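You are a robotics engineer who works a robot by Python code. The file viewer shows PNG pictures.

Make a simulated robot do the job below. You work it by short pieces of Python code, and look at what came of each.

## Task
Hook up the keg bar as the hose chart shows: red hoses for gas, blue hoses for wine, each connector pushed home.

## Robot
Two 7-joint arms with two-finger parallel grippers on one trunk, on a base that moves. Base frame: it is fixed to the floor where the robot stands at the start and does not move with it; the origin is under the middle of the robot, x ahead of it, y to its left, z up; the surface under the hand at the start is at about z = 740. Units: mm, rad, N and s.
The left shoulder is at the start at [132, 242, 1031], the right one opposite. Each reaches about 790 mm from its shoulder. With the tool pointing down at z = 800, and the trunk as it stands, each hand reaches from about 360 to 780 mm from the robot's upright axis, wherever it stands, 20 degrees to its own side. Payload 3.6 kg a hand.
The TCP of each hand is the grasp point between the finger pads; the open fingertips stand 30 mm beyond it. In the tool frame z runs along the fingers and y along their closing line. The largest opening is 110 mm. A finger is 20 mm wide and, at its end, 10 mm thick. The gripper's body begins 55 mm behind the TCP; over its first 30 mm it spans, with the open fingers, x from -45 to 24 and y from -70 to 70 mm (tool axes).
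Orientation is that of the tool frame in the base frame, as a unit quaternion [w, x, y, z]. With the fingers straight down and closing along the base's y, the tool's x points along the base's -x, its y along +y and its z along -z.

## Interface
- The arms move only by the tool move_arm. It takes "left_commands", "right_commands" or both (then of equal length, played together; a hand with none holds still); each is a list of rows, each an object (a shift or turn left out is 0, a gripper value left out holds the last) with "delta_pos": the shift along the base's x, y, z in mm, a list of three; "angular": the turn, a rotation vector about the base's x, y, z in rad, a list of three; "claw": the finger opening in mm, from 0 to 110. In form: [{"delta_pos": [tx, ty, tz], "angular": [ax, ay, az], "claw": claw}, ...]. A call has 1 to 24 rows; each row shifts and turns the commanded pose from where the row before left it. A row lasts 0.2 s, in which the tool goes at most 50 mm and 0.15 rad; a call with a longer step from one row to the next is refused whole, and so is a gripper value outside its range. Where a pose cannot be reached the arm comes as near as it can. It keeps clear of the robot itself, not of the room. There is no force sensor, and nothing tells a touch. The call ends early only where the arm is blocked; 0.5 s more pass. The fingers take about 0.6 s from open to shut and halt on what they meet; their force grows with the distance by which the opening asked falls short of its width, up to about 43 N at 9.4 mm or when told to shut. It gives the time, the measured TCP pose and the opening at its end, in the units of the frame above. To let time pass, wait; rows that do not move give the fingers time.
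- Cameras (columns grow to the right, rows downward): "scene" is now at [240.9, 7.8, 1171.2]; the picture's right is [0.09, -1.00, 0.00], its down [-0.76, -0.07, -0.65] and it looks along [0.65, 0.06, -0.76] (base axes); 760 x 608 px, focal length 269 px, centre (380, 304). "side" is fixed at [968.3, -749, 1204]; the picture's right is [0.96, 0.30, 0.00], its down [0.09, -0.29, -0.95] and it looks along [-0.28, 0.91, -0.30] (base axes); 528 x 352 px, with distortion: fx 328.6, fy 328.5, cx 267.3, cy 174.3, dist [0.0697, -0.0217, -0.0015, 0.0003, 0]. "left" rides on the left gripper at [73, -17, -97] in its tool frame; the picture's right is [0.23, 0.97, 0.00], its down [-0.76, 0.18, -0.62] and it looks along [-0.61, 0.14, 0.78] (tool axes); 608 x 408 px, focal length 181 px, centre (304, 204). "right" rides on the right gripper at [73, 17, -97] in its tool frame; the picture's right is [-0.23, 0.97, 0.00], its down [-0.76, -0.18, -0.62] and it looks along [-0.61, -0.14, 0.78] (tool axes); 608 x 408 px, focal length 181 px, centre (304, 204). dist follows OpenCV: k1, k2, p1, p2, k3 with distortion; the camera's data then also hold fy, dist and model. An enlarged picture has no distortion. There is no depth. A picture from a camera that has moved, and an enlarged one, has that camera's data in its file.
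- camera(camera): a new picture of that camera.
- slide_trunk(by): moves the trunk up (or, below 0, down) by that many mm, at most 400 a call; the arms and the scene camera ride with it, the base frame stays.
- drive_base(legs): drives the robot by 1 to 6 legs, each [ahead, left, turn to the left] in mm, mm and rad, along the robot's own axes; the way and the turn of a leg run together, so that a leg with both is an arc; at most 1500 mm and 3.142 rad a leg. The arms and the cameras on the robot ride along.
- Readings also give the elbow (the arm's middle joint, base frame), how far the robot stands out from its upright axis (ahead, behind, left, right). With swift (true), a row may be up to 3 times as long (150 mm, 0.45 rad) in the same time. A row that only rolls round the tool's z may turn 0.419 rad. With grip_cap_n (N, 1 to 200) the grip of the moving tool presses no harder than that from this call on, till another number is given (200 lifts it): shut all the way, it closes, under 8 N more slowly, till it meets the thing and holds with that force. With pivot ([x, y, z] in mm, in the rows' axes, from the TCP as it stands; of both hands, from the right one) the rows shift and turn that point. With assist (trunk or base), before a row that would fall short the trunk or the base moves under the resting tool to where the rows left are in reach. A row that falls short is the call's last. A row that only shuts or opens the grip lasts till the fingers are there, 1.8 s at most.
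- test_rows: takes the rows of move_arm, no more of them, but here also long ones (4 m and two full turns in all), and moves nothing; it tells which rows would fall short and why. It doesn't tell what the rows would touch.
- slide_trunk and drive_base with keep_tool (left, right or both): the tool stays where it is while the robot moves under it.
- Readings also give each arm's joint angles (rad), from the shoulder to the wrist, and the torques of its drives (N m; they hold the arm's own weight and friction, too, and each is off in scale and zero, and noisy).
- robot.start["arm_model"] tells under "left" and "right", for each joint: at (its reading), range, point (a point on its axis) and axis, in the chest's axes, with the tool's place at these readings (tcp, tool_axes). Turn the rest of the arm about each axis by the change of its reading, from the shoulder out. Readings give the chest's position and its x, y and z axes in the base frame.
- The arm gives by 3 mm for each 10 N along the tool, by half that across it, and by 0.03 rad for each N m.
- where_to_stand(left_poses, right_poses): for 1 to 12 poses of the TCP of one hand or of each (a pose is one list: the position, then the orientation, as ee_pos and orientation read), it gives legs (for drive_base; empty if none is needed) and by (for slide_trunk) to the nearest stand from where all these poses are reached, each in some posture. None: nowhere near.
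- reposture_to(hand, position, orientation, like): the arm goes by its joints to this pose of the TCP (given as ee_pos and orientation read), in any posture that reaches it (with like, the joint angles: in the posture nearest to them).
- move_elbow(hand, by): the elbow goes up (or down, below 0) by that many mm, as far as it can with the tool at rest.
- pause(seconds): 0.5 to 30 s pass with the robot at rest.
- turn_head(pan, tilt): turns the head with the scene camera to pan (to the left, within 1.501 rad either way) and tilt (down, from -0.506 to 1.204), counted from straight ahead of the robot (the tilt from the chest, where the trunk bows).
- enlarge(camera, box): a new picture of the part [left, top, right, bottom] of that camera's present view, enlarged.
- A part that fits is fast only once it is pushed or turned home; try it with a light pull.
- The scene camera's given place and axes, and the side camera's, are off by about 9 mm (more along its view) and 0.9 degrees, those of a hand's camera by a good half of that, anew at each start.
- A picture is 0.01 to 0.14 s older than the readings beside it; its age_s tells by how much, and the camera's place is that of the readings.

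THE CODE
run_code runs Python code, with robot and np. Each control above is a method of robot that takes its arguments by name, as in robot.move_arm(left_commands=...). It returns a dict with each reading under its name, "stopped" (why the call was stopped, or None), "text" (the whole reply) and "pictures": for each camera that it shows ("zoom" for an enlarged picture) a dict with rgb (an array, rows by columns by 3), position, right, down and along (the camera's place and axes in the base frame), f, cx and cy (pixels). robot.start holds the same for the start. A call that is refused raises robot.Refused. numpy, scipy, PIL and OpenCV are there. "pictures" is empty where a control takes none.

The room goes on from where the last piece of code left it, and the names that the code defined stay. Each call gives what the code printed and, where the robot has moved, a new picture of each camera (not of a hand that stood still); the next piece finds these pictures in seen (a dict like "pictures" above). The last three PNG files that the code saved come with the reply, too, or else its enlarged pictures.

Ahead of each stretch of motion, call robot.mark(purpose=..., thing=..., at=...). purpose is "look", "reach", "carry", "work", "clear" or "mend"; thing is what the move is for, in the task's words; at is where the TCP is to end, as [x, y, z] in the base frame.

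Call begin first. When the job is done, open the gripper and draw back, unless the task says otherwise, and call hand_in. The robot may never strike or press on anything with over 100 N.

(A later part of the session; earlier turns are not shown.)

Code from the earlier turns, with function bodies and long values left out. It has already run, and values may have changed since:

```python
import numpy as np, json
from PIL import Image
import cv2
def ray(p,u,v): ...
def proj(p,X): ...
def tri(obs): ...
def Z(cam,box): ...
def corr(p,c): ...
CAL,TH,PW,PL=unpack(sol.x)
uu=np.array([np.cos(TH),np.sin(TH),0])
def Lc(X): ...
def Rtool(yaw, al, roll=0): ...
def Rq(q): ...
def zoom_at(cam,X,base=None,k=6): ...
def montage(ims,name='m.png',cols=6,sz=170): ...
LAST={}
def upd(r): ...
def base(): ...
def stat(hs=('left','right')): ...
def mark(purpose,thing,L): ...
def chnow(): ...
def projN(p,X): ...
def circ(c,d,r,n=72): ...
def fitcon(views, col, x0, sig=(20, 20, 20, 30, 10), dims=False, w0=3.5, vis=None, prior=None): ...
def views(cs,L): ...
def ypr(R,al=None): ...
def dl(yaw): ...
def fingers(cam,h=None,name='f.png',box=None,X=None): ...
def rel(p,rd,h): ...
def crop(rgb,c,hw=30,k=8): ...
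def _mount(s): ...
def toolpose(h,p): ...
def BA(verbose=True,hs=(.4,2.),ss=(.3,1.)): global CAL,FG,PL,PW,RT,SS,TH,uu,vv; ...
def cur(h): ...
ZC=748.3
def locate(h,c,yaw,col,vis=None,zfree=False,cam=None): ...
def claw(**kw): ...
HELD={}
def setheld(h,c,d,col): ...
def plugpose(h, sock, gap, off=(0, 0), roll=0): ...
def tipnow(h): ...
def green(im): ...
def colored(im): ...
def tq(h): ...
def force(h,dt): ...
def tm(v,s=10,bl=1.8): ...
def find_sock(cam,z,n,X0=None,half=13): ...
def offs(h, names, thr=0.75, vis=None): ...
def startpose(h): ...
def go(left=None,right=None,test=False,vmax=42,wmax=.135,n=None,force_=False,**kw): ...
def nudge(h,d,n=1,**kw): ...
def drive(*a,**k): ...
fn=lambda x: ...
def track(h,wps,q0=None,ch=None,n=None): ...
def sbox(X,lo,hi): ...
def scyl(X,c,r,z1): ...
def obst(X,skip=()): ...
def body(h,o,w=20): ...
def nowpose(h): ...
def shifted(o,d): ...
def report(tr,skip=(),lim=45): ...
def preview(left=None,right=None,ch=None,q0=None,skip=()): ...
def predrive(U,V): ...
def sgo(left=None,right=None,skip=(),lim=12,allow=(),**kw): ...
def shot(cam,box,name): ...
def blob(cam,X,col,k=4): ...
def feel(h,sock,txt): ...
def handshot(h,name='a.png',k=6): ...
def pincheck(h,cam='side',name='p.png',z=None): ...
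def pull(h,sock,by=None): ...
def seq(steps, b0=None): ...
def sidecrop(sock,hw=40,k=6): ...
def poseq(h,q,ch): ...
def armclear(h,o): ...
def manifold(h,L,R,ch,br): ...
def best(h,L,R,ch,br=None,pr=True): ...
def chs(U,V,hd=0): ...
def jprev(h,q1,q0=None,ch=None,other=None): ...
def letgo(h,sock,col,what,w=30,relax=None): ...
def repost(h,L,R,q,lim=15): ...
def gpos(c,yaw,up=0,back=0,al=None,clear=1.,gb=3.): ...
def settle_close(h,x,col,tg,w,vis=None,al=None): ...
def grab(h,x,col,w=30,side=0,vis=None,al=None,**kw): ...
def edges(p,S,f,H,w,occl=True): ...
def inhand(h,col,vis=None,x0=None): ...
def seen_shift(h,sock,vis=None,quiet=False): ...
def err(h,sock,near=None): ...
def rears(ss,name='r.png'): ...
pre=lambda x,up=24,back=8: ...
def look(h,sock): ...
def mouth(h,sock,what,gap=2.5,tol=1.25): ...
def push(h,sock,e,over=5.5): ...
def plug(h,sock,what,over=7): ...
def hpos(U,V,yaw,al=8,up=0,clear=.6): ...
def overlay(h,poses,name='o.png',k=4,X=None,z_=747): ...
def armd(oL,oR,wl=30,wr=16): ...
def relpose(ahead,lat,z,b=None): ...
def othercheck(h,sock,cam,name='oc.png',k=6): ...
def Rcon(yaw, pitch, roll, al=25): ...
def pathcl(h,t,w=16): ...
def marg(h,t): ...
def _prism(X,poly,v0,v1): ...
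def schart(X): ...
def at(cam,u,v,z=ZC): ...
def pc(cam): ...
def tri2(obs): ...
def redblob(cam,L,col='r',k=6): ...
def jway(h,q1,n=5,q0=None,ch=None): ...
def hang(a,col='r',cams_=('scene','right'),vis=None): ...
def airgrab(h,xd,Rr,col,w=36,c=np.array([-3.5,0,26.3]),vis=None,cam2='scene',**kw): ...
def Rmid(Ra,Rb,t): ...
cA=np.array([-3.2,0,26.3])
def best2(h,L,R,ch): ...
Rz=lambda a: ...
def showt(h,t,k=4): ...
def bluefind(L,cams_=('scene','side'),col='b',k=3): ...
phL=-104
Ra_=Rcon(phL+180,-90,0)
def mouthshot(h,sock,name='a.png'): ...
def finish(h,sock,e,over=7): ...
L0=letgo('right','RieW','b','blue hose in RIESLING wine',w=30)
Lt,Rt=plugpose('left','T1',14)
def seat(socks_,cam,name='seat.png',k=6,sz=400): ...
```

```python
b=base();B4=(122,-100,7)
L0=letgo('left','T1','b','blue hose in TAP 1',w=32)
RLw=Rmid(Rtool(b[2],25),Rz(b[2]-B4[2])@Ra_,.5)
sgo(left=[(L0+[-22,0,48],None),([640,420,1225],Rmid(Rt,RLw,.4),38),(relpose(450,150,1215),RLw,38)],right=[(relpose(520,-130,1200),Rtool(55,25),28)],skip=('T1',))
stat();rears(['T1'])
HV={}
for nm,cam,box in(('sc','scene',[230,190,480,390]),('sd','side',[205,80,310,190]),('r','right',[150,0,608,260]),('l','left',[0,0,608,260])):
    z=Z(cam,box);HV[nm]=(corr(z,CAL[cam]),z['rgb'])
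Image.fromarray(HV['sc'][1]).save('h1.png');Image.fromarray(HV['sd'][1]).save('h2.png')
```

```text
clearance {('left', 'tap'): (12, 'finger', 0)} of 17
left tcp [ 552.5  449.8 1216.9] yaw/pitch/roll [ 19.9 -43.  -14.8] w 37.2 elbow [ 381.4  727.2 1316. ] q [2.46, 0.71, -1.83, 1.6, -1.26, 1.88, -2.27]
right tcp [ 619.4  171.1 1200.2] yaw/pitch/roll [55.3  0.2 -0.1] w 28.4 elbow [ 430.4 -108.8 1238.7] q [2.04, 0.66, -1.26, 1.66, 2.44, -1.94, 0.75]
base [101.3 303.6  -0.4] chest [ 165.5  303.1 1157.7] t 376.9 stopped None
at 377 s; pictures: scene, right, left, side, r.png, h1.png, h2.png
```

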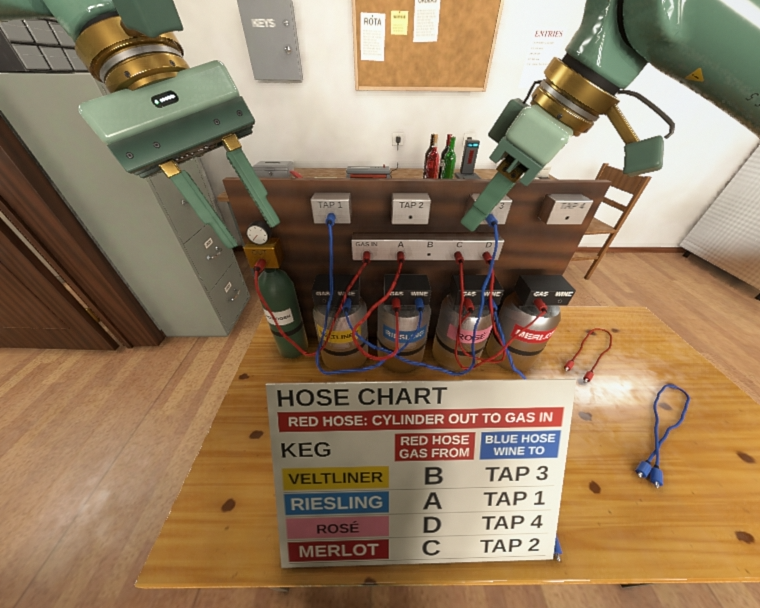

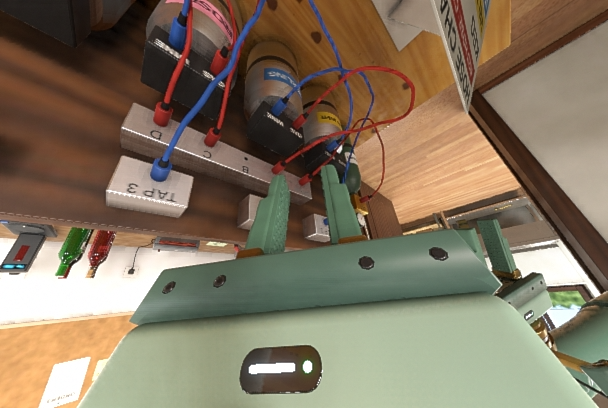

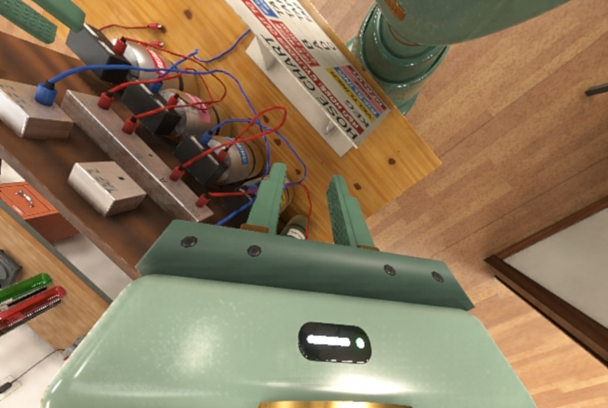

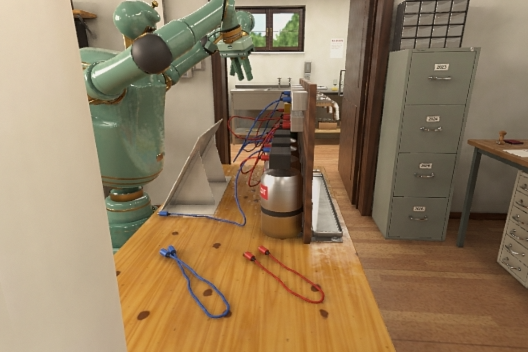

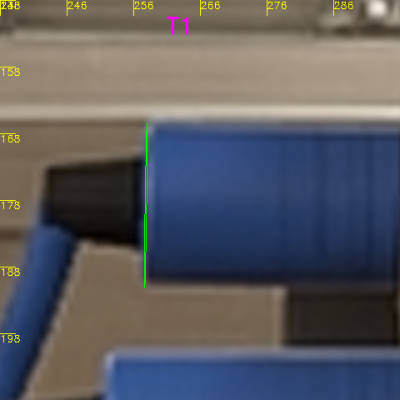

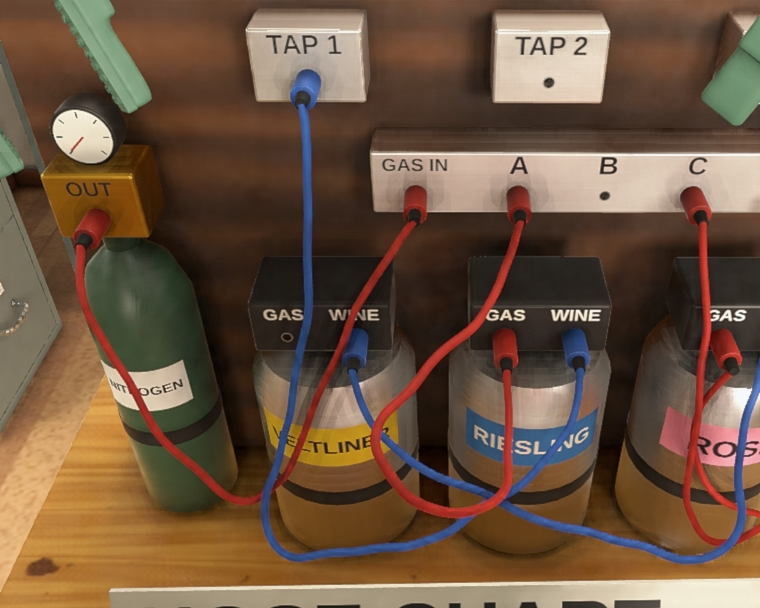

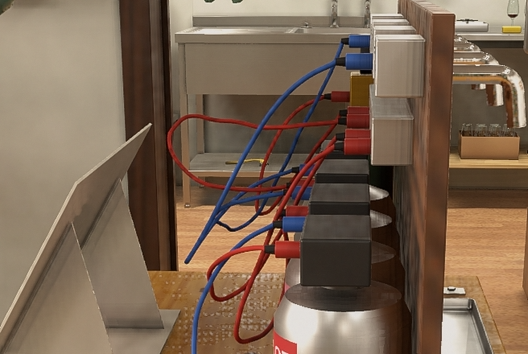

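```python
def dens(P,n=300):
    P=np.array(P,float);s=np.r_[0,np.cumsum(np.linalg.norm(np.diff(P,axis=0),axis=1))];t=np.linspace(0,s[-1],n);return np.c_[[np.interp(t,s,P[:,i]) for i in range(P.shape[1])]].T
def curve3(p1,c1,p2,c2,n=120):
    A=dens(c1,n);B=dens(c2,n);o1=np.array(p1['position']);o2=np.array(p2['position'])
    D1=np.array([ray(p1,*a)[1] for a in A]);D2=np.array([ray(p2,*a)[1] for a in B]);D1/=np.linalg.norm(D1,axis=1)[:,None];D2/=np.linalg.norm(D2,axis=1)[:,None]
    N=np.cross(D1[:,None],D2[None]);C=np.abs(N@(o2-o1))/np.linalg.norm(N,axis=2);S=np.full((n+1,n+1),1e9);S[0,0]=0
    for i in range(n):
        for j in range(n): S[i+1,j+1]=C[i,j]+min(S[i,j],S[i,j+1]+.3,S[i+1,j]+.3)
    i=j=n;pr=[]
    while i>0 and j>0:
        pr.append((i-1,j-1));k=np.argmin([S[i-1,j-1],S[i-1,j]+.3,S[i,j-1]+.3]);i,j=[(i-1,j-1),(i-1,j),(i,j-1)][k]
    X=np.array([Lc(tri([(p1,*A[i]),(p2,*B[j])])[0]) for i,j in pr[::-1]]);print('miss',np.mean([C[i,j] for i,j in pr]).round(1),'len',np.linalg.norm(np.diff(X[::4],axis=0),axis=1).sum().round());return dens(X[::3],24)
cT1=curve3(HV['sc'][0],[(303,103),(307,150),(308,200),(308,260),(308,300),(301,360),(292,410),(280,455),(267,495),(267,525),(280,550),(310,557),(380,549),(440,537),(480,513),(520,487),(560,440),(580,400),(580,370)],
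  HV['sd'][0],[(343,43),(335,60),(322,90),(312,110),(302,135),(293,155),(280,178),(265,200),(250,220),(238,229),(222,227),(218,220),(235,203),(260,193),(290,195)])
cIN=curve3(HV['sc'][0],[(416,220),(380,268),(350,320),(325,385),(300,440),(282,480),(255,500),(225,495),(160,445),(120,375),(90,320),(80,270),(82,243)],
  HV['sd'][0],[(340,113),(325,135),(305,165),(285,195),(270,212),(258,213),(257,195),(263,165),(280,130),(300,105),(325,96)])
print(cT1.round().tolist());print(cIN.round().tolist())
```

```text
miss 1.0 len 555.0
miss 0.8 len 426.0
[[744.0, 394.0, 1115.0], [734.0, 393.0, 1093.0], [724.0, 393.0, 1071.0], [714.0, 394.0, 1049.0], [704.0, 395.0, 1027.0], [695.0, 397.0, 1004.0], [685.0, 401.0, 983.0], [675.0, 405.0, 961.0], [663.0, 410.0, 941.0], [650.0, 417.0, 921.0], [637.0, 424.0, 902.0], [623.0, 428.0, 883.0], [606.0, 416.0, 873.0], [595.0, 396.0, 877.0], [595.0, 372.0, 883.0], [594.0, 349.0, 889.0], [596.0, 325.0, 894.0], [596.0, 304.0, 905.0], [602.0, 284.0, 917.0], [610.0, 264.0, 928.0], [623.0, 248.0, 941.0], [639.0, 234.0, 951.0], [659.0, 224.0, 959.0], [683.0, 220.0, 959.0]]
[[743.0, 329.0, 1037.0], [735.0, 341.0, 1024.0], [727.0, 352.0, 1011.0], [718.0, 362.0, 997.0], [710.0, 371.0, 983.0], [701.0, 379.0, 969.0], [691.0, 386.0, 954.0], [682.0, 393.0, 939.0], [673.0, 401.0, 924.0], [663.0, 409.0, 910.0], [651.0, 417.0, 897.0], [638.0, 428.0, 891.0], [631.0, 444.0, 892.0], [629.0, 458.0, 904.0], [630.0, 470.0, 919.0], [633.0, 482.0, 933.0], [637.0, 491.0, 949.0], [644.0, 499.0, 965.0], [652.0, 507.0, 980.0], [661.0, 515.0, 995.0], [672.0, 524.0, 1008.0], [684.0, 529.0, 1021.0], [701.0, 536.0, 1027.0], [718.0, 538.0, 1034.0]]
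at 377 s; pictures: none, as the robot has not moved
```

```python
mark('reach','red hose for VELTLINER gas',gpos([676,-222,ZC],132))
drive(*B4);stat()
vis=[]
xG1=fitcon(views(['scene','side'],[709,-191,ZC]),'r',[709,-191,ZC,132,0],vis=vis,w0=5);xG2=fitcon(views(['scene','side'],[676,-222,ZC]),'r',[676,-222,ZC,132,0],vis=vis,w0=5);print(xG1,xG2);montage(vis,cols=4,sz=250)
xG1[2]=xG2[2]=ZC;LG,RG=pre(xG2);ch=chnow();qG=best('right',gpos(xG2,xG2[3]),RG,ch)
downR=[([670,-215,1000],Rtool(105,25)),(LG+[5,-5,50],RG),(LG,RG)]
upR=[(LG+[-5,0,50],RG),([620,-225,980],Rtool(100,25)),([578,-222,1130],Rcon(60,10,0)),([575,-222,1260],Rcon(30,25,0)),([575,-222,1410],Rcon(20,40,0))]
seq([dict(right=downR),dict(right=[(gpos(xG2,xG2[3]),RG)]),dict(right=upR)])
```

```text
left tcp [ 551.3  109.2 1215.8] yaw/pitch/roll [ 27.4 -43.1 -14.6] w 37.2 elbow [ 351.4  357.6 1316.6] q [2.46, 0.7, -1.83, 1.6, -1.26, 1.88, -2.28]
right tcp [ 654.  -159.3 1198.8] yaw/pitch/roll [62.5  0.1 -0.1] w 28.4 elbow [ 506.6 -463.7 1240.5] q [2.04, 0.66, -1.26, 1.66, 2.44, -1.94, 0.75]
base [124.1 -92.    7.3] chest [ 187.7  -88.6 1156.5] t 379.9 stopped None
[ 709.4 -192.4  748.6  132.    -0.2] [ 675.4 -223.   748.1  130.8   -0.5]
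right [0.91, 0.35, -0.53, 1.09, 1.8, -2.21, -1.04] clear 68 table margin 0.65 elbow [ 464. -391.  948.]
0 right ok [1.13, 0.55, -1.03, 1.13, 2.07, -1.9, -1.11] elbow [ 489. -436. 1004.] margin 0.44 j 5 |q6| 1.89
  clearance {('right', 'table'): (27, 'finger', 21)} of 22
1 right ok [1.09, 0.52, -1.03, 1.09, 2.02, -1.85, -1.15] elbow [ 485. -429.  992.] margin 0.82 j 5 |q6| 1.85
  clearance {('right', 'table'): (3, 'finger', 1)} of 2
2 right ok [2.43, 0.8, -1.07, 1.96, 2.14, -2.05, 1.66] elbow [ 435. -509. 1313.] margin 0.24 j 4 |q6| 1.67
  clearance {('right', 'table'): (22, 'finger', 0), ('right', 'pillar'): (42, 'upper', 22)} of 38
at 380 s; pictures: scene, right, left, side, m.png
```

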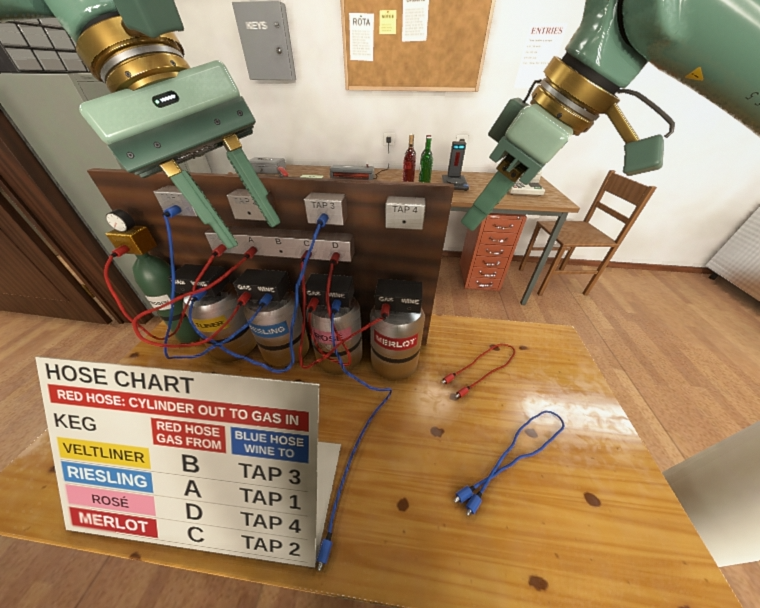

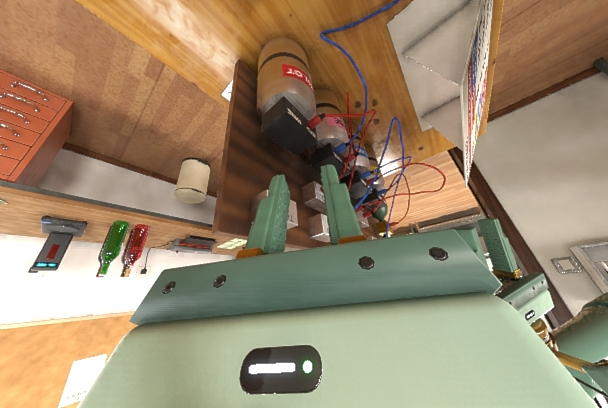

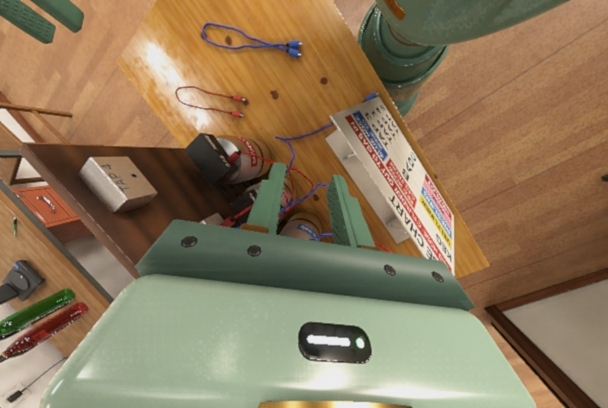

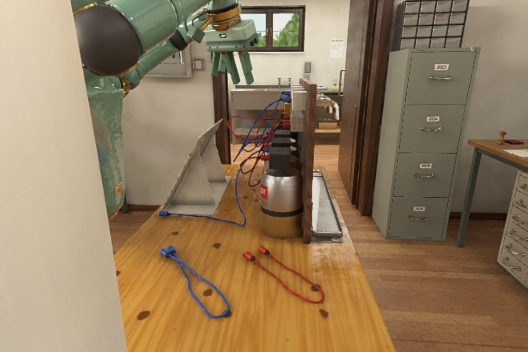

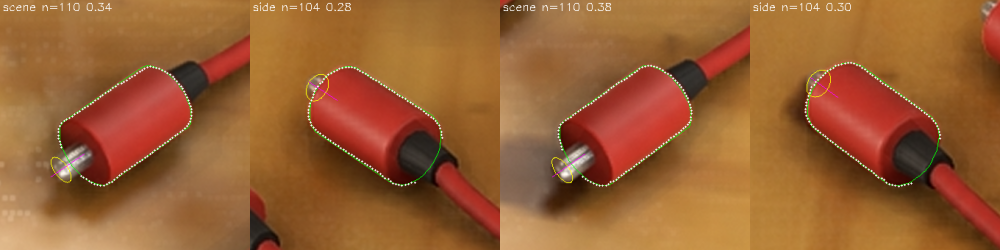

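```python
sgo(right=downR,wmax=.145)
vis=[];x=grab('right',xG2,'r',w=28,vis=vis);montage(vis,cols=4,sz=250);stat(['right'])
```

```text
clearance {('right', 'table'): (27, 'finger', 21)} of 22
seen [ 675.6 -222.6  748.3  131.5   -0. ]
clearance {('right', 'table'): (3, 'finger', 1)} of 2
landed off: along -1.4 right -0.6 up 1.3
right in hand [-2.07, -0.17, 30.32] tilt 25.0 skew 0.1
width 14.4 expected [-2.1  0.  30.4] front clearance 6.0 axis z 748.3
right tcp [ 686.4 -233.   774.9] yaw/pitch/roll [131.5   0.3  -0.1] w 14.4 elbow [ 488.4 -427.7  994.9] q [1.1, 0.52, -1.04, 1.08, 2.03, -1.86, -1.18]
base [124.1 -91.7   7.3] chest [ 185.6  -87.4 1156.9] t 384.3 stopped None
at 384 s; pictures: scene, right, side, m.png
```

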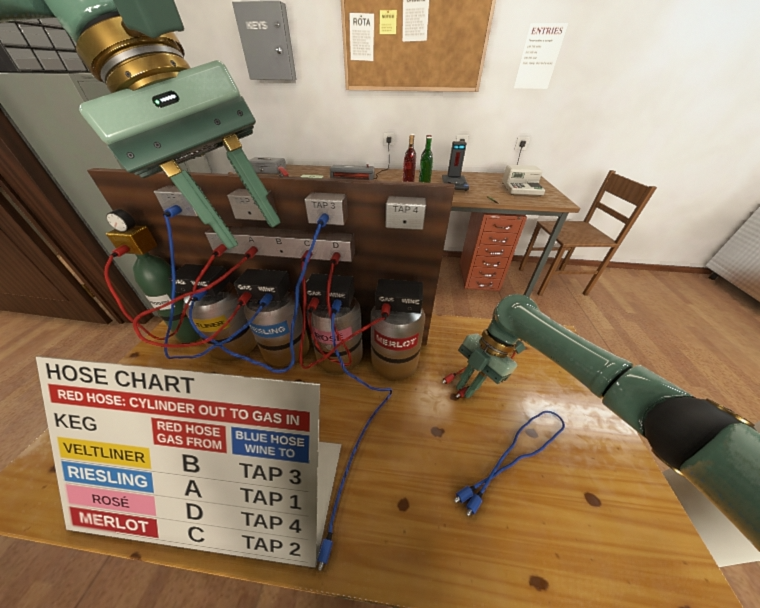

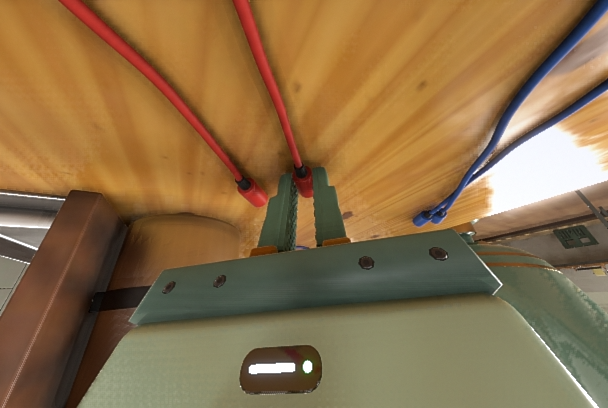

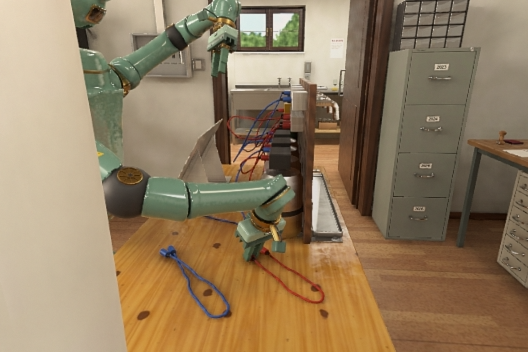

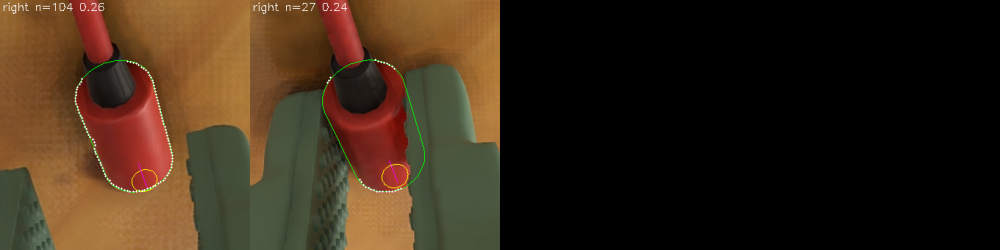

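```python
mark('carry','red hose for VELTLINER gas',[585,-225,1410])
sgo(right=[(LG+[-5,0,50],RG),([630,-228,970],Rtool(95,25)),([585,-228,1080],Rcon(50,10,0)),([580,-228,1140],Rcon(25,25,0))],wmax=.145)
sgo(right=[([585,-225,1225],Rcon(20,33,0))],vmax=14)
sgo(right=[([585,-225,1412],Rcon(20,40,0))],vmax=32)
stat(['right'])
```

```text
clearance {('right', 'table'): (24, 'finger', 0), ('right', 'pillar'): (42, 'upper', 25)} of 32
clearance {('right', 'pillar'): (45, 'upper', 0)} of 5
clearance {} of 10
right tcp [ 583.2 -224.7 1411.7] yaw/pitch/roll [19.8 39.9 -0.3] w 14.4 elbow [ 447.5 -501.7 1302.1] q [2.36, 0.78, -0.99, 1.94, 2.13, -2.12, 1.67]
base [124.1 -91.7   7.3] chest [ 187.3  -87.2 1155.4] t 394.8 stopped None
at 396 s; pictures: scene, right, side
```

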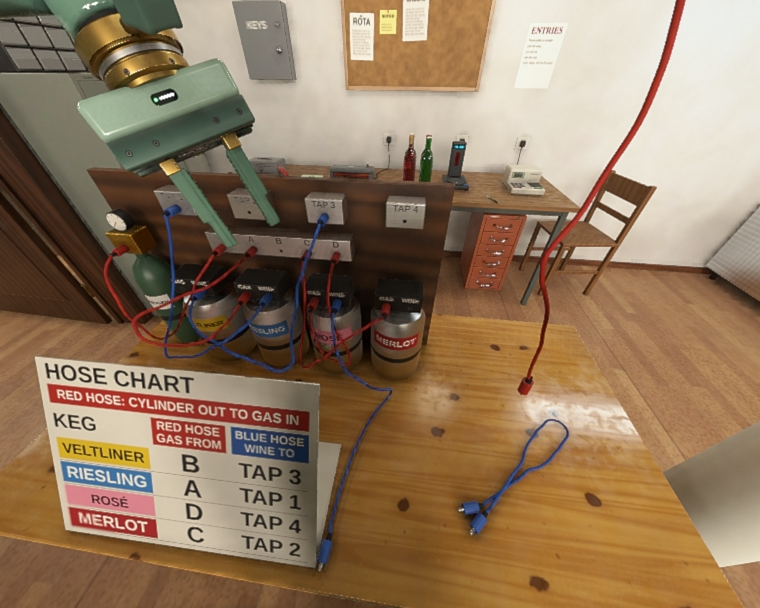

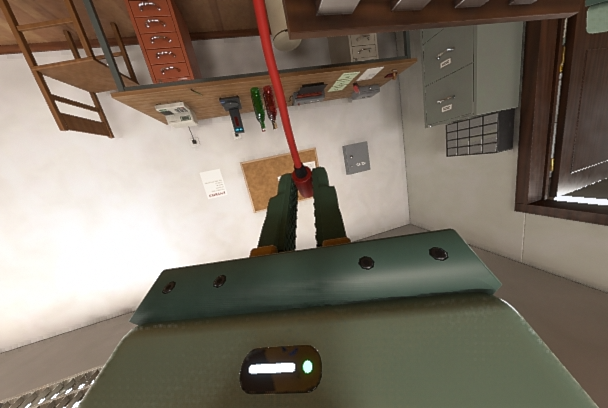

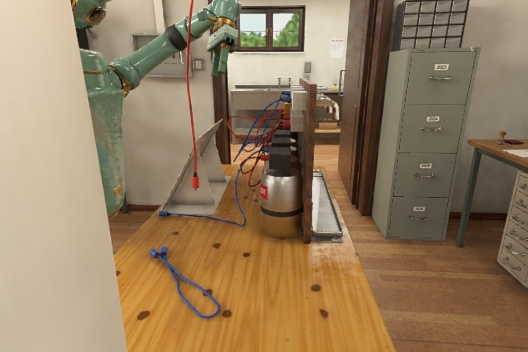

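```python
Cc=np.array([560,-235,960.]);ch=chnow();Lga=Cc-Lc(Ra_@cA);Lpa=Lga-dl(phL)*72+[0,0,38]
r1=best2('left',Lga,Ra_,ch);print(r1)
qp=track('left',[(Lpa,Ra_)],np.array(r1[1]),ch)[-1]['q'];print(qp.round(2).tolist())
mark('reach','red hose for VELTLINER gas',Lga)
repost('left',Lpa,Ra_,qp);stat(['left'])
for i in range(4):
    X,e,ob=bluefind(Cc,('left','side'),'r');print(X,e)
```

```text
(np.float64(1.1), [1.89, 0.05, -2.09, 1.46, -0.0, 0.64, -1.96], 71, 'plugs', np.float64(0.44), array([ 486.,  184., 1183.]))
[2.0, 0.22, -2.12, 1.54, -0.05, 0.79, -1.99]
tcp path [[552.0, 109.0, 1216.0], [560.0, 62.0, 1184.0], [566.0, 16.0, 1152.0], [571.0, -29.0, 1121.0], [576.0, -71.0, 1089.0], [580.0, -110.0, 1053.0], [583.0, -143.0, 1012.0]]
clearance {} of 25
left tcp [ 583.7 -142.  1013.1] yaw/pitch/roll [139.  -89.7   0.3] w 37.2 elbow [ 470.7  245.7 1206.4] q [1.96, 0.25, -2.06, 1.54, -0.15, 0.79, -1.91]
base [124.1 -91.7   7.3] chest [ 186.8  -87.  1155.3] t 398.8 stopped None
[ 594.1 -209.   986.4] [17.8, 17.8]
[ 594.1 -209.   986.4] [17.8, 17.8]
[ 592.5 -211.1  984.5] [16.7, 16.7]
[ 592.8 -210.8  984.8] [16.9, 16.9]
at 400 s; pictures: scene, left, side, 1879_zoom.png, 1881_zoom.png, 1883_zoom.png
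```

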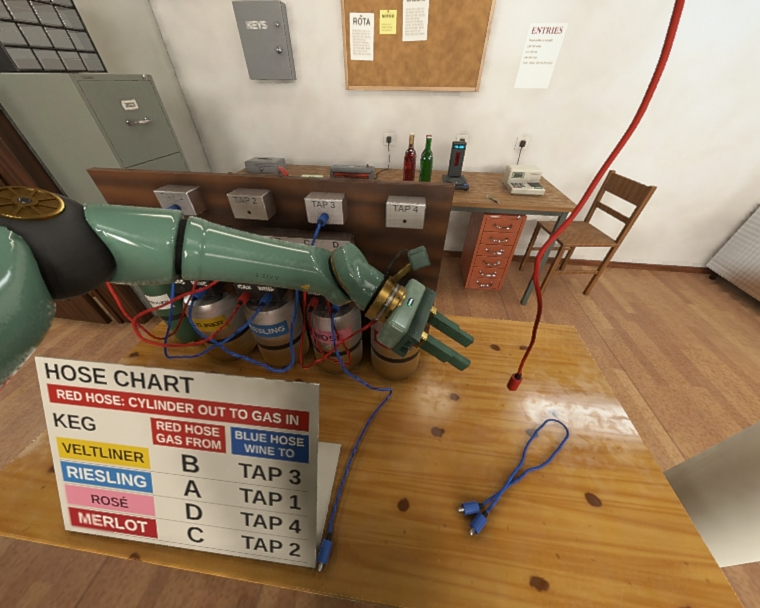

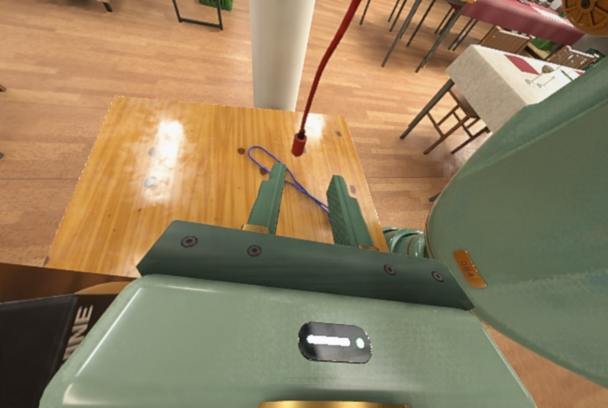

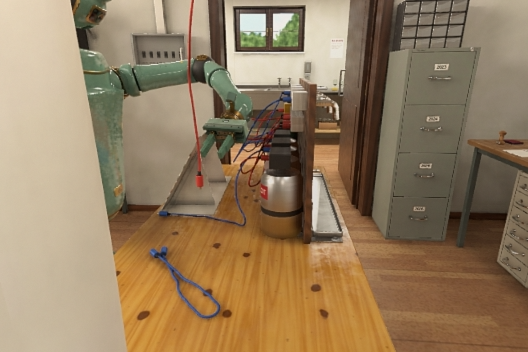

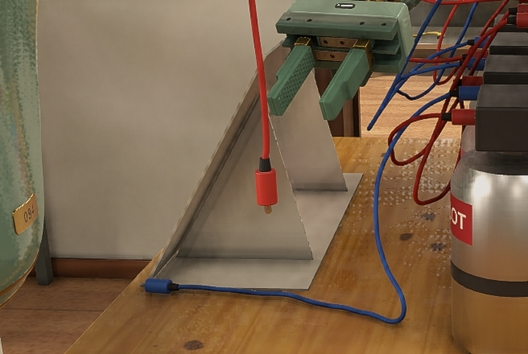

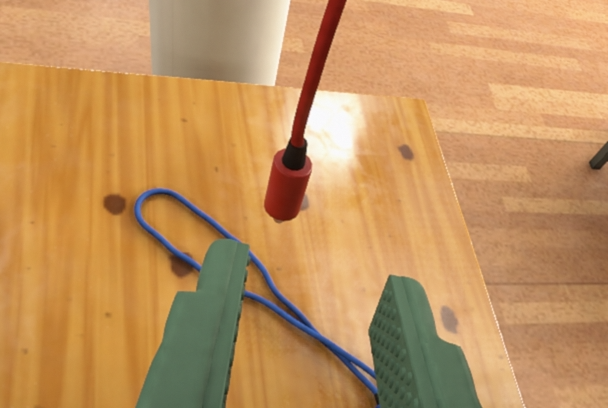

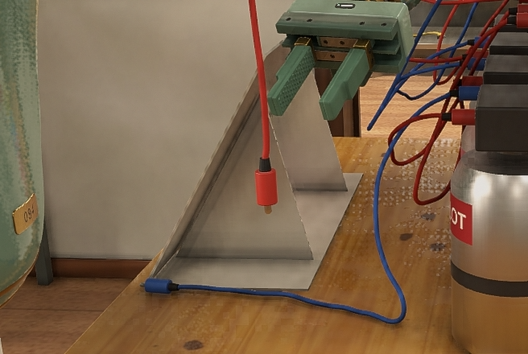

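```python
a=tri2([('scene',514,382),('side',200,181),('left',299,146)]);print(a)
vis=[]
for i in range(3):
    xd=fitcon(views(['scene','side','left'],a),'r',np.r_[a,0,-89],sig=(20,20,20,180,5),w0=7,vis=vis);a=xd[:3];print(LAST['time'],xd)
    if i<2: upd(robot.pause(seconds=.5))
montage(vis,cols=3,sz=250)
```

```text
[ 565.6 -245.8  957.1]
398.8 [ 565.6 -246.5  957.4  -41.7  -90.1]
400.1 [ 565.5 -246.7  957.5  -11.8  -90. ]
400.6 [ 565.6 -246.8  957.5    5.3  -90. ]
at 401 s; pictures: scene, side, m.png
```

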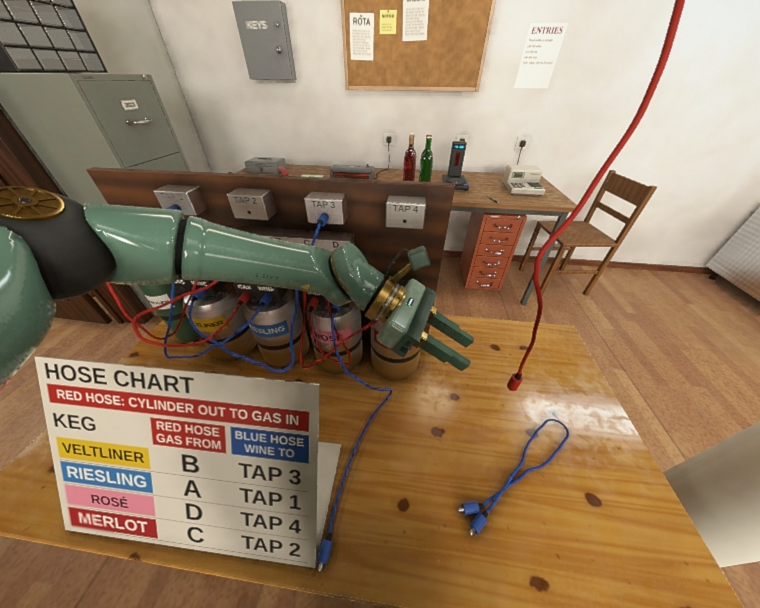

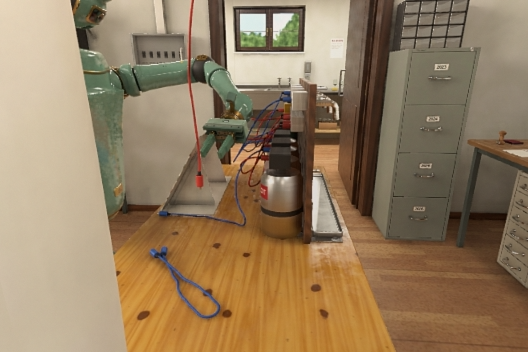

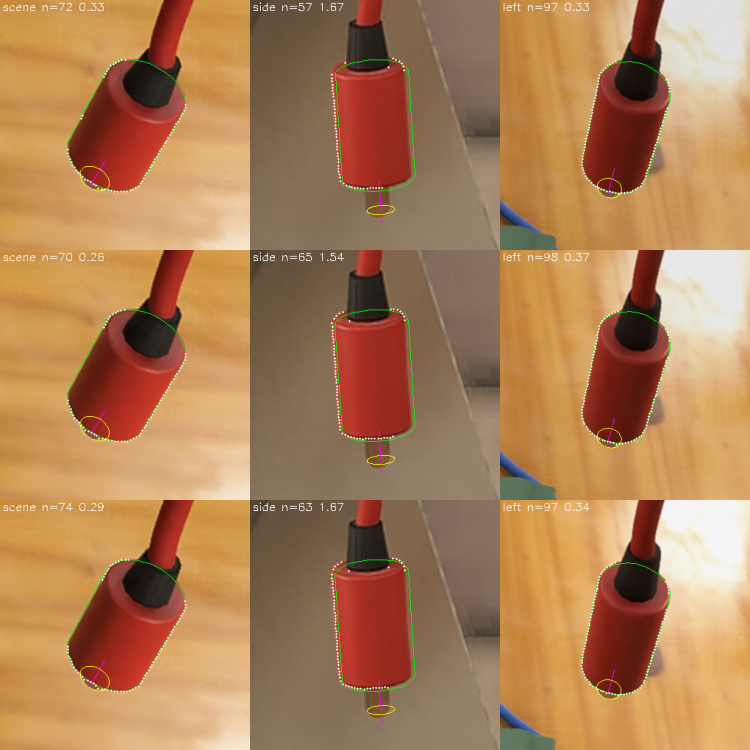

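```python
vis=[];airgrab('left',xd,Ra_,'r',vis=vis,cam2='side');montage(vis,cols=4,sz=300);stat()
b=base();B6=(100,310,0);RLc=Rtool(b[2],25)
wl=[([570,-150,1070],Rmid(Ra_,RLc,.3)),([580,-10,1190],Rmid(Ra_,RLc,.75)),(relpose(490,115,1265),RLc)]
wr=[([595,-240,1380],Rcon(15,28,0)),([610,-195,1310],Rcon(10,10,0)),(relpose(490,-90,1265),RLc)]
Lk,Rk=plugpose('left','VelG',14);Lb,Rb=plugpose('right','B',14);print(Lk,Lb)
inL=[([670,450,1240],Rk),(Lk+[-2,32,80],Rk),(Lk+[-2,30,4],Rk),(Lk,Rk)];inR=[([690,215,1240],Rb),([700,205,1115],Rb)]
seq([dict(left=wl,right=wr),('drive',)+B6,dict(left=inL,right=inR,skip=('VelG',)),dict(left=[(Lk+[24,0,0],Rk)],skip=('VelG',)),dict(right=[(Lb,Rb),(Lb+[24,0,0],Rb)],skip=('B',))])
n=max(len(track('left',wl)),len(track('right',wr)));print([int(np.linalg.norm(a['P']-b_['P'])) for a,b_ in zip(track('left',wl,None,None,n),track('right',wr,None,None,n))])
```

```text
clearance {} of 5
seen [ 565.1 -247.3  954.9    3.8  -89.8] in tool [-4.9 -0.4 28.1]
left in hand [-4.11, -0.0, 26.39] tilt 25.0 skew 0.0
width 14.4 front clearance 6.1
left tcp [ 567.9 -224.7  970.7] yaw/pitch/roll [-64.3 -89.7  -0.2] w 14.4 elbow [ 489.   175.2 1170.7] q [1.83, 0.03, -2.03, 1.4, -0.13, 0.66, -1.88]
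right tcp [ 583.3 -224.9 1411.5] yaw/pitch/roll [19.8 39.9 -0.2] w 14.4 elbow [ 446.5 -501.4 1305.3] q [2.34, 0.77, -0.98, 1.94, 2.13, -2.13, 1.67]
base [124.1 -91.7   7.3] chest [ 185.9  -88.1 1159. ] t 402.6 stopped None
[665.5 418.6 981.4] [ 725.6  199.9 1062.7]
0 left ok [2.97, 0.33, -2.3, 1.65, -1.23, 1.43, -2.65] elbow [ 285.  250. 1433.] margin 0.0 j 1 |q6| 0.69
0 right ok [2.35, 0.41, -1.43, 1.6, 2.52, -2.22, 2.0] elbow [ 489. -391. 1328.] margin 0.34 j 5 |q6| 2.15
  clearance {'arms': (49, 23)} of 28
1 drive clearance {'arms': (65, 0)} of 20
2 left ok [2.43, 0.19, -2.52, 1.78, -1.64, 0.76, -1.94] elbow [ 436.  590. 1333.] margin 0.02 j 3 |q6| 0.75
2 right ok [1.9, 0.4, -1.37, 1.5, 1.97, -2.01, 1.72] elbow [ 474.  -32. 1206.] margin 0.37 j 5 |q6| 2.01
  clearance {'arms': (71, 0), ('left', 'keg'): (32, 'finger', 18), ('left', 'chart'): (33, 'cam', 18), ('left', 'plugs'): (22, 'finger', 18)} of 19
3 left ok [2.38, 0.19, -2.5, 1.67, -1.58, 0.79, -2.06] elbow [ 444.  588. 1321.] margin 0.05 j 3 |q6| 0.77
  clearance {('left', 'chart'): (43, 'cam', 0), ('left', 'keg'): (8, 'finger', 1), ('left', 'plugs'): (19, 'finger', 1)} of 2
4 right ok [1.77, 0.33, -1.34, 1.3, 1.77, -1.88, 1.52] elbow [ 484.  -12. 1169.] margin 0.74 j 2 |q6| 1.88
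  clearance {('left', 'keg'): (8, 'finger', 4), ('left', 'plugs'): (19, 'finger', 4), ('right', 'man'): (8, 'finger', 4), ('right', 'plugs'): (27, 'body', 4), ('right', 'tap'): (12, 'body', 4), ('right', 'keg'): (38, 'finger', 4), ('right', 'panel'): (42, 'finger', 4)} of 5
[423, 407, 392, 378, 364, 350, 337, 321, 307, 294, 281, 269, 257, 247, 237, 228, 220, 213, 206, 200, 195, 192, 191, 191, 192, 195, 199, 204]
at 403 s; pictures: scene, left, side, m.png
```

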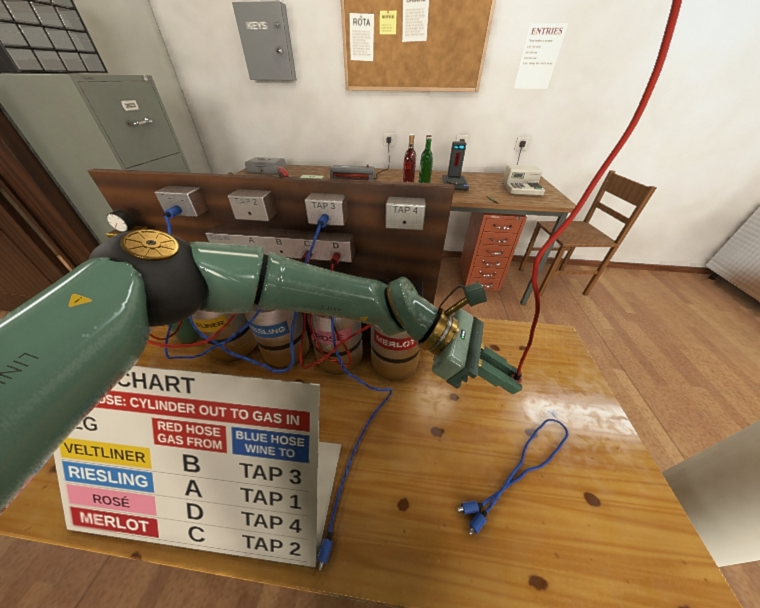

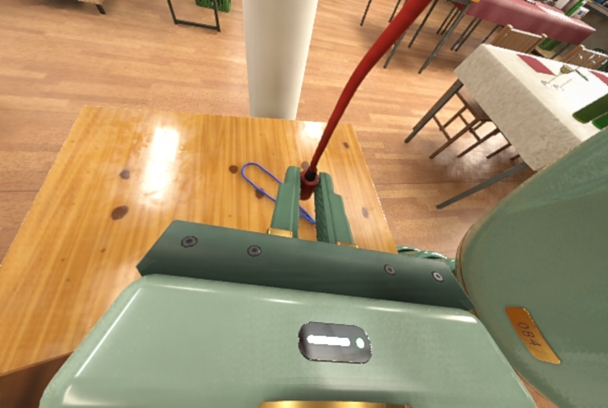

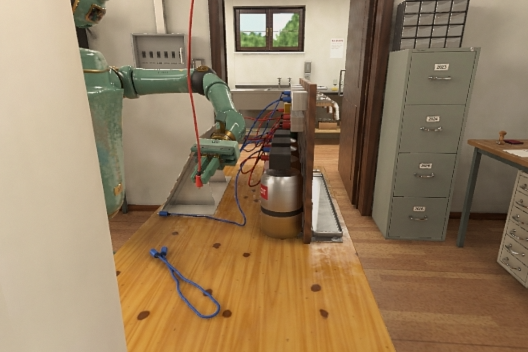

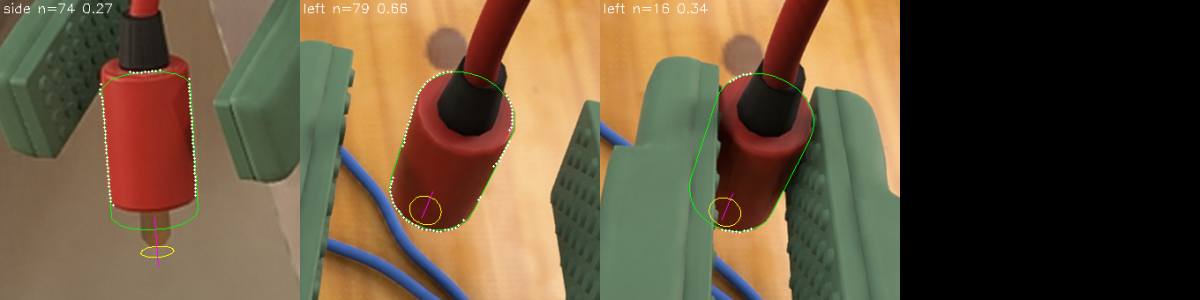

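```python
mark('carry','red hose to VELTLINER gas',Lk)
sgo(left=wl,right=wr);stat()
pincheck('left');Image.open('p.png').save('p1.png');pincheck('right')
```

```text
clearance {'arms': (49, 23)} of 28
left tcp [ 595.7   85.4 1265.7] yaw/pitch/roll [ 7.5  0.2 -0.2] w 14.4 elbow [ 326.9  287.8 1393.7] q [2.75, 0.46, -1.97, 1.65, -1.59, 1.71, -2.61]
right tcp [ 622.8 -118.9 1265.9] yaw/pitch/roll [ 7.4 -0.2  0.1] w 14.4 elbow [ 490.2 -392.2 1329.9] q [2.36, 0.41, -1.44, 1.59, 2.53, -2.21, 1.99]
base [124.1 -91.7   7.3] chest [ 187.5  -86.9 1157.4] t 406.4 stopped None
px/mm 15.941036074686973
px/mm 19.81342475618464
at 406 s; pictures: scene, right, left, side, p1.png, p.png
```

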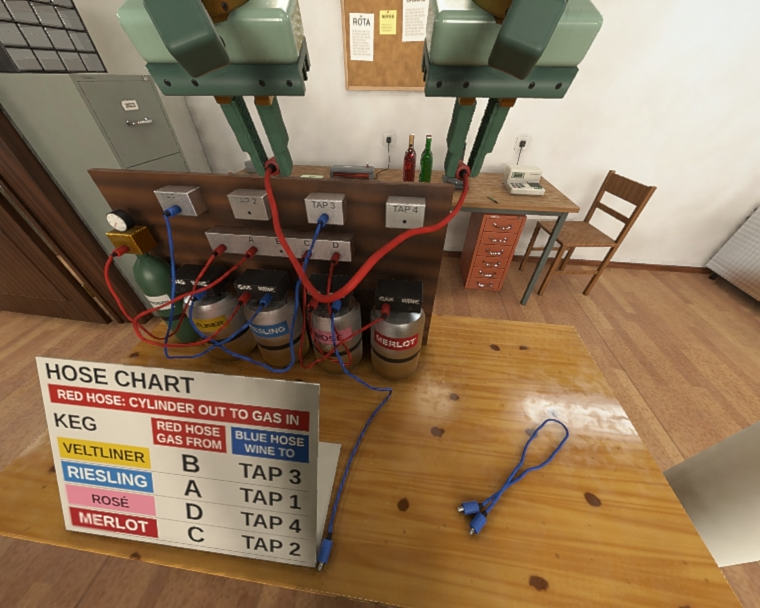

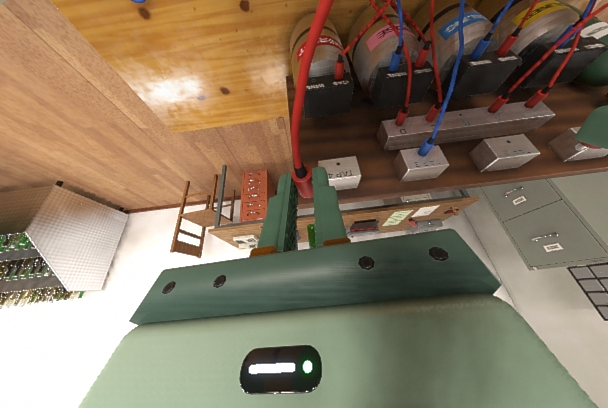

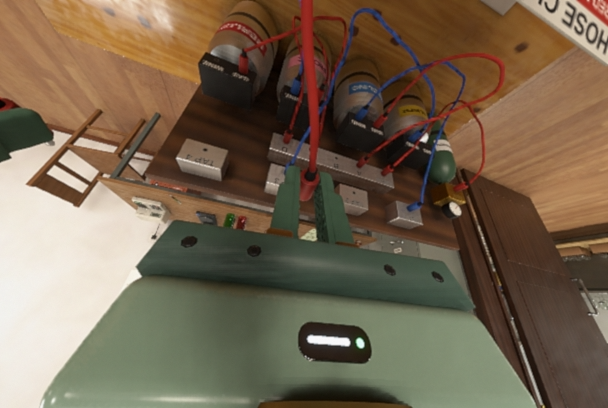

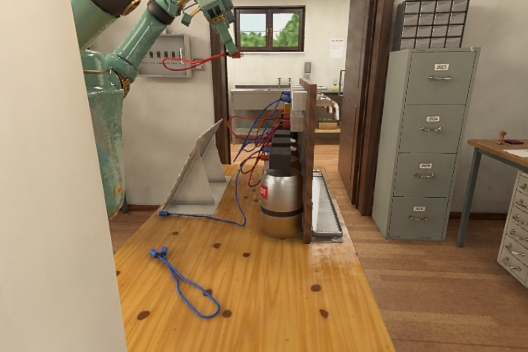

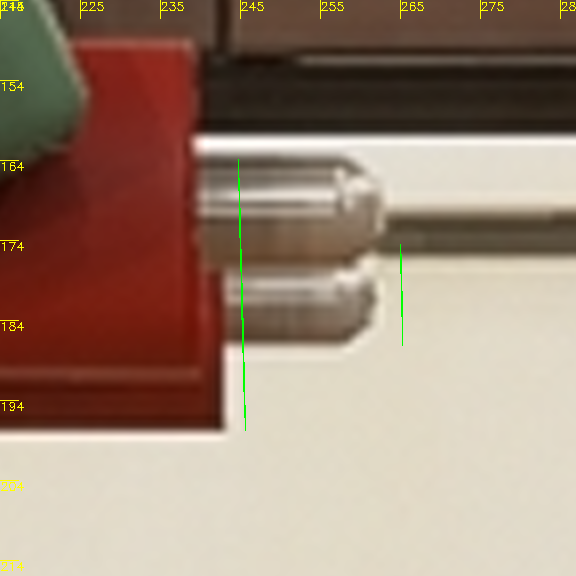

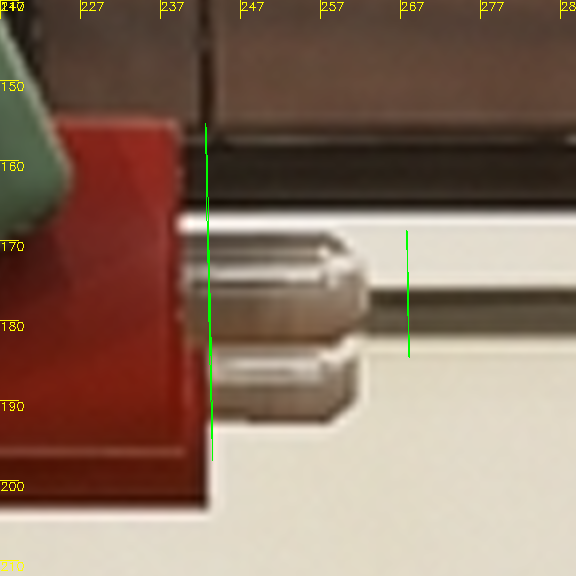

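```python
for h in('left','right'): HELD[h]['c']=HELD[h]['c']-.8*HELD[h]['d']
drive(*B6);stat()
Lk,Rk=plugpose('left','VelG',14);Lb,Rb=plugpose('right','B',14)
inL=[([680,455,1240],Rk),(Lk+[2,34,90],Rk),(Lk+[-2,32,4],Rk)];inR=[([700,215,1240],Rb),([705,200,1120],Rb)]
seq([dict(left=inL,right=inR,skip=('VelG',)),dict(left=[(Lk,Rk),(Lk+[24,0,0],Rk)],skip=('VelG',))])
def hosecl(h,t,C,w=16):
    m=(999,);C=dens(C,120)
    for i,o in enumerate(t):
        X,rs=body(h,o,w);D=np.linalg.norm(X[:,None]-C[None],axis=2)-rs[:,None]-2.7;j,k=np.unravel_index(D.argmin(),D.shape)
        if D[j,k]<m[0]: m=(round(D[j,k]),i,'arm' if j<20 else 'cam' if j<22 else 'body' if j<103 else 'finger',C[k].round())
    return m
t=track('left',inL)
for nm,C in(('T1',cT1),('IN',cIN)): print(nm,hosecl('left',t,C))
shot('scene',[230,190,480,390],'c.png');
```

```text
left tcp [ 590.3  417.1 1264.7] yaw/pitch/roll [ 0.4  0.  -0.2] w 14.4 elbow [ 348.3  653.9 1395.9] q [2.75, 0.46, -1.97, 1.65, -1.59, 1.71, -2.61]
right tcp [ 592.2  212.2 1265.2] yaw/pitch/roll [ 0.4 -0.1  0.1] w 14.4 elbow [ 424.3  -44.  1327.7] q [2.36, 0.41, -1.44, 1.59, 2.53, -2.21, 1.99]
base [ 97.4 294.3   0.4] chest [ 163.4  294.4 1157.6] t 409.2 stopped None
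0 left ok [2.22, 0.54, -2.18, 1.83, -2.03, 1.16, -2.13] elbow [ 439.  676. 1267.] margin 0.2 j 7 |q6| 1.16
0 right ok [1.92, 0.38, -1.38, 1.46, 1.98, -2.0, 1.72] elbow [ 478.  -36. 1212.] margin 0.37 j 5 |q6| 2.0
  clearance {'arms': (73, 0), ('left', 'keg'): (32, 'finger', 15), ('left', 'chart'): (35, 'cam', 17), ('left', 'plugs'): (39, 'body', 17)} of 18
1 left ok [2.16, 0.42, -2.15, 1.68, -1.98, 1.16, -2.17] elbow [ 458.  641. 1259.] margin 0.4 j 3 |q6| 1.16
  clearance {('left', 'chart'): (34, 'cam', 0), ('left', 'keg'): (7, 'finger', 2), ('left', 'plugs'): (19, 'finger', 2)} of 3
T1 (23, 17, 'finger', array([669., 408., 951.]))
IN (29, 17, 'finger', array([646., 501., 968.]))
at 409 s; pictures: scene, right, left, side, c.png
```

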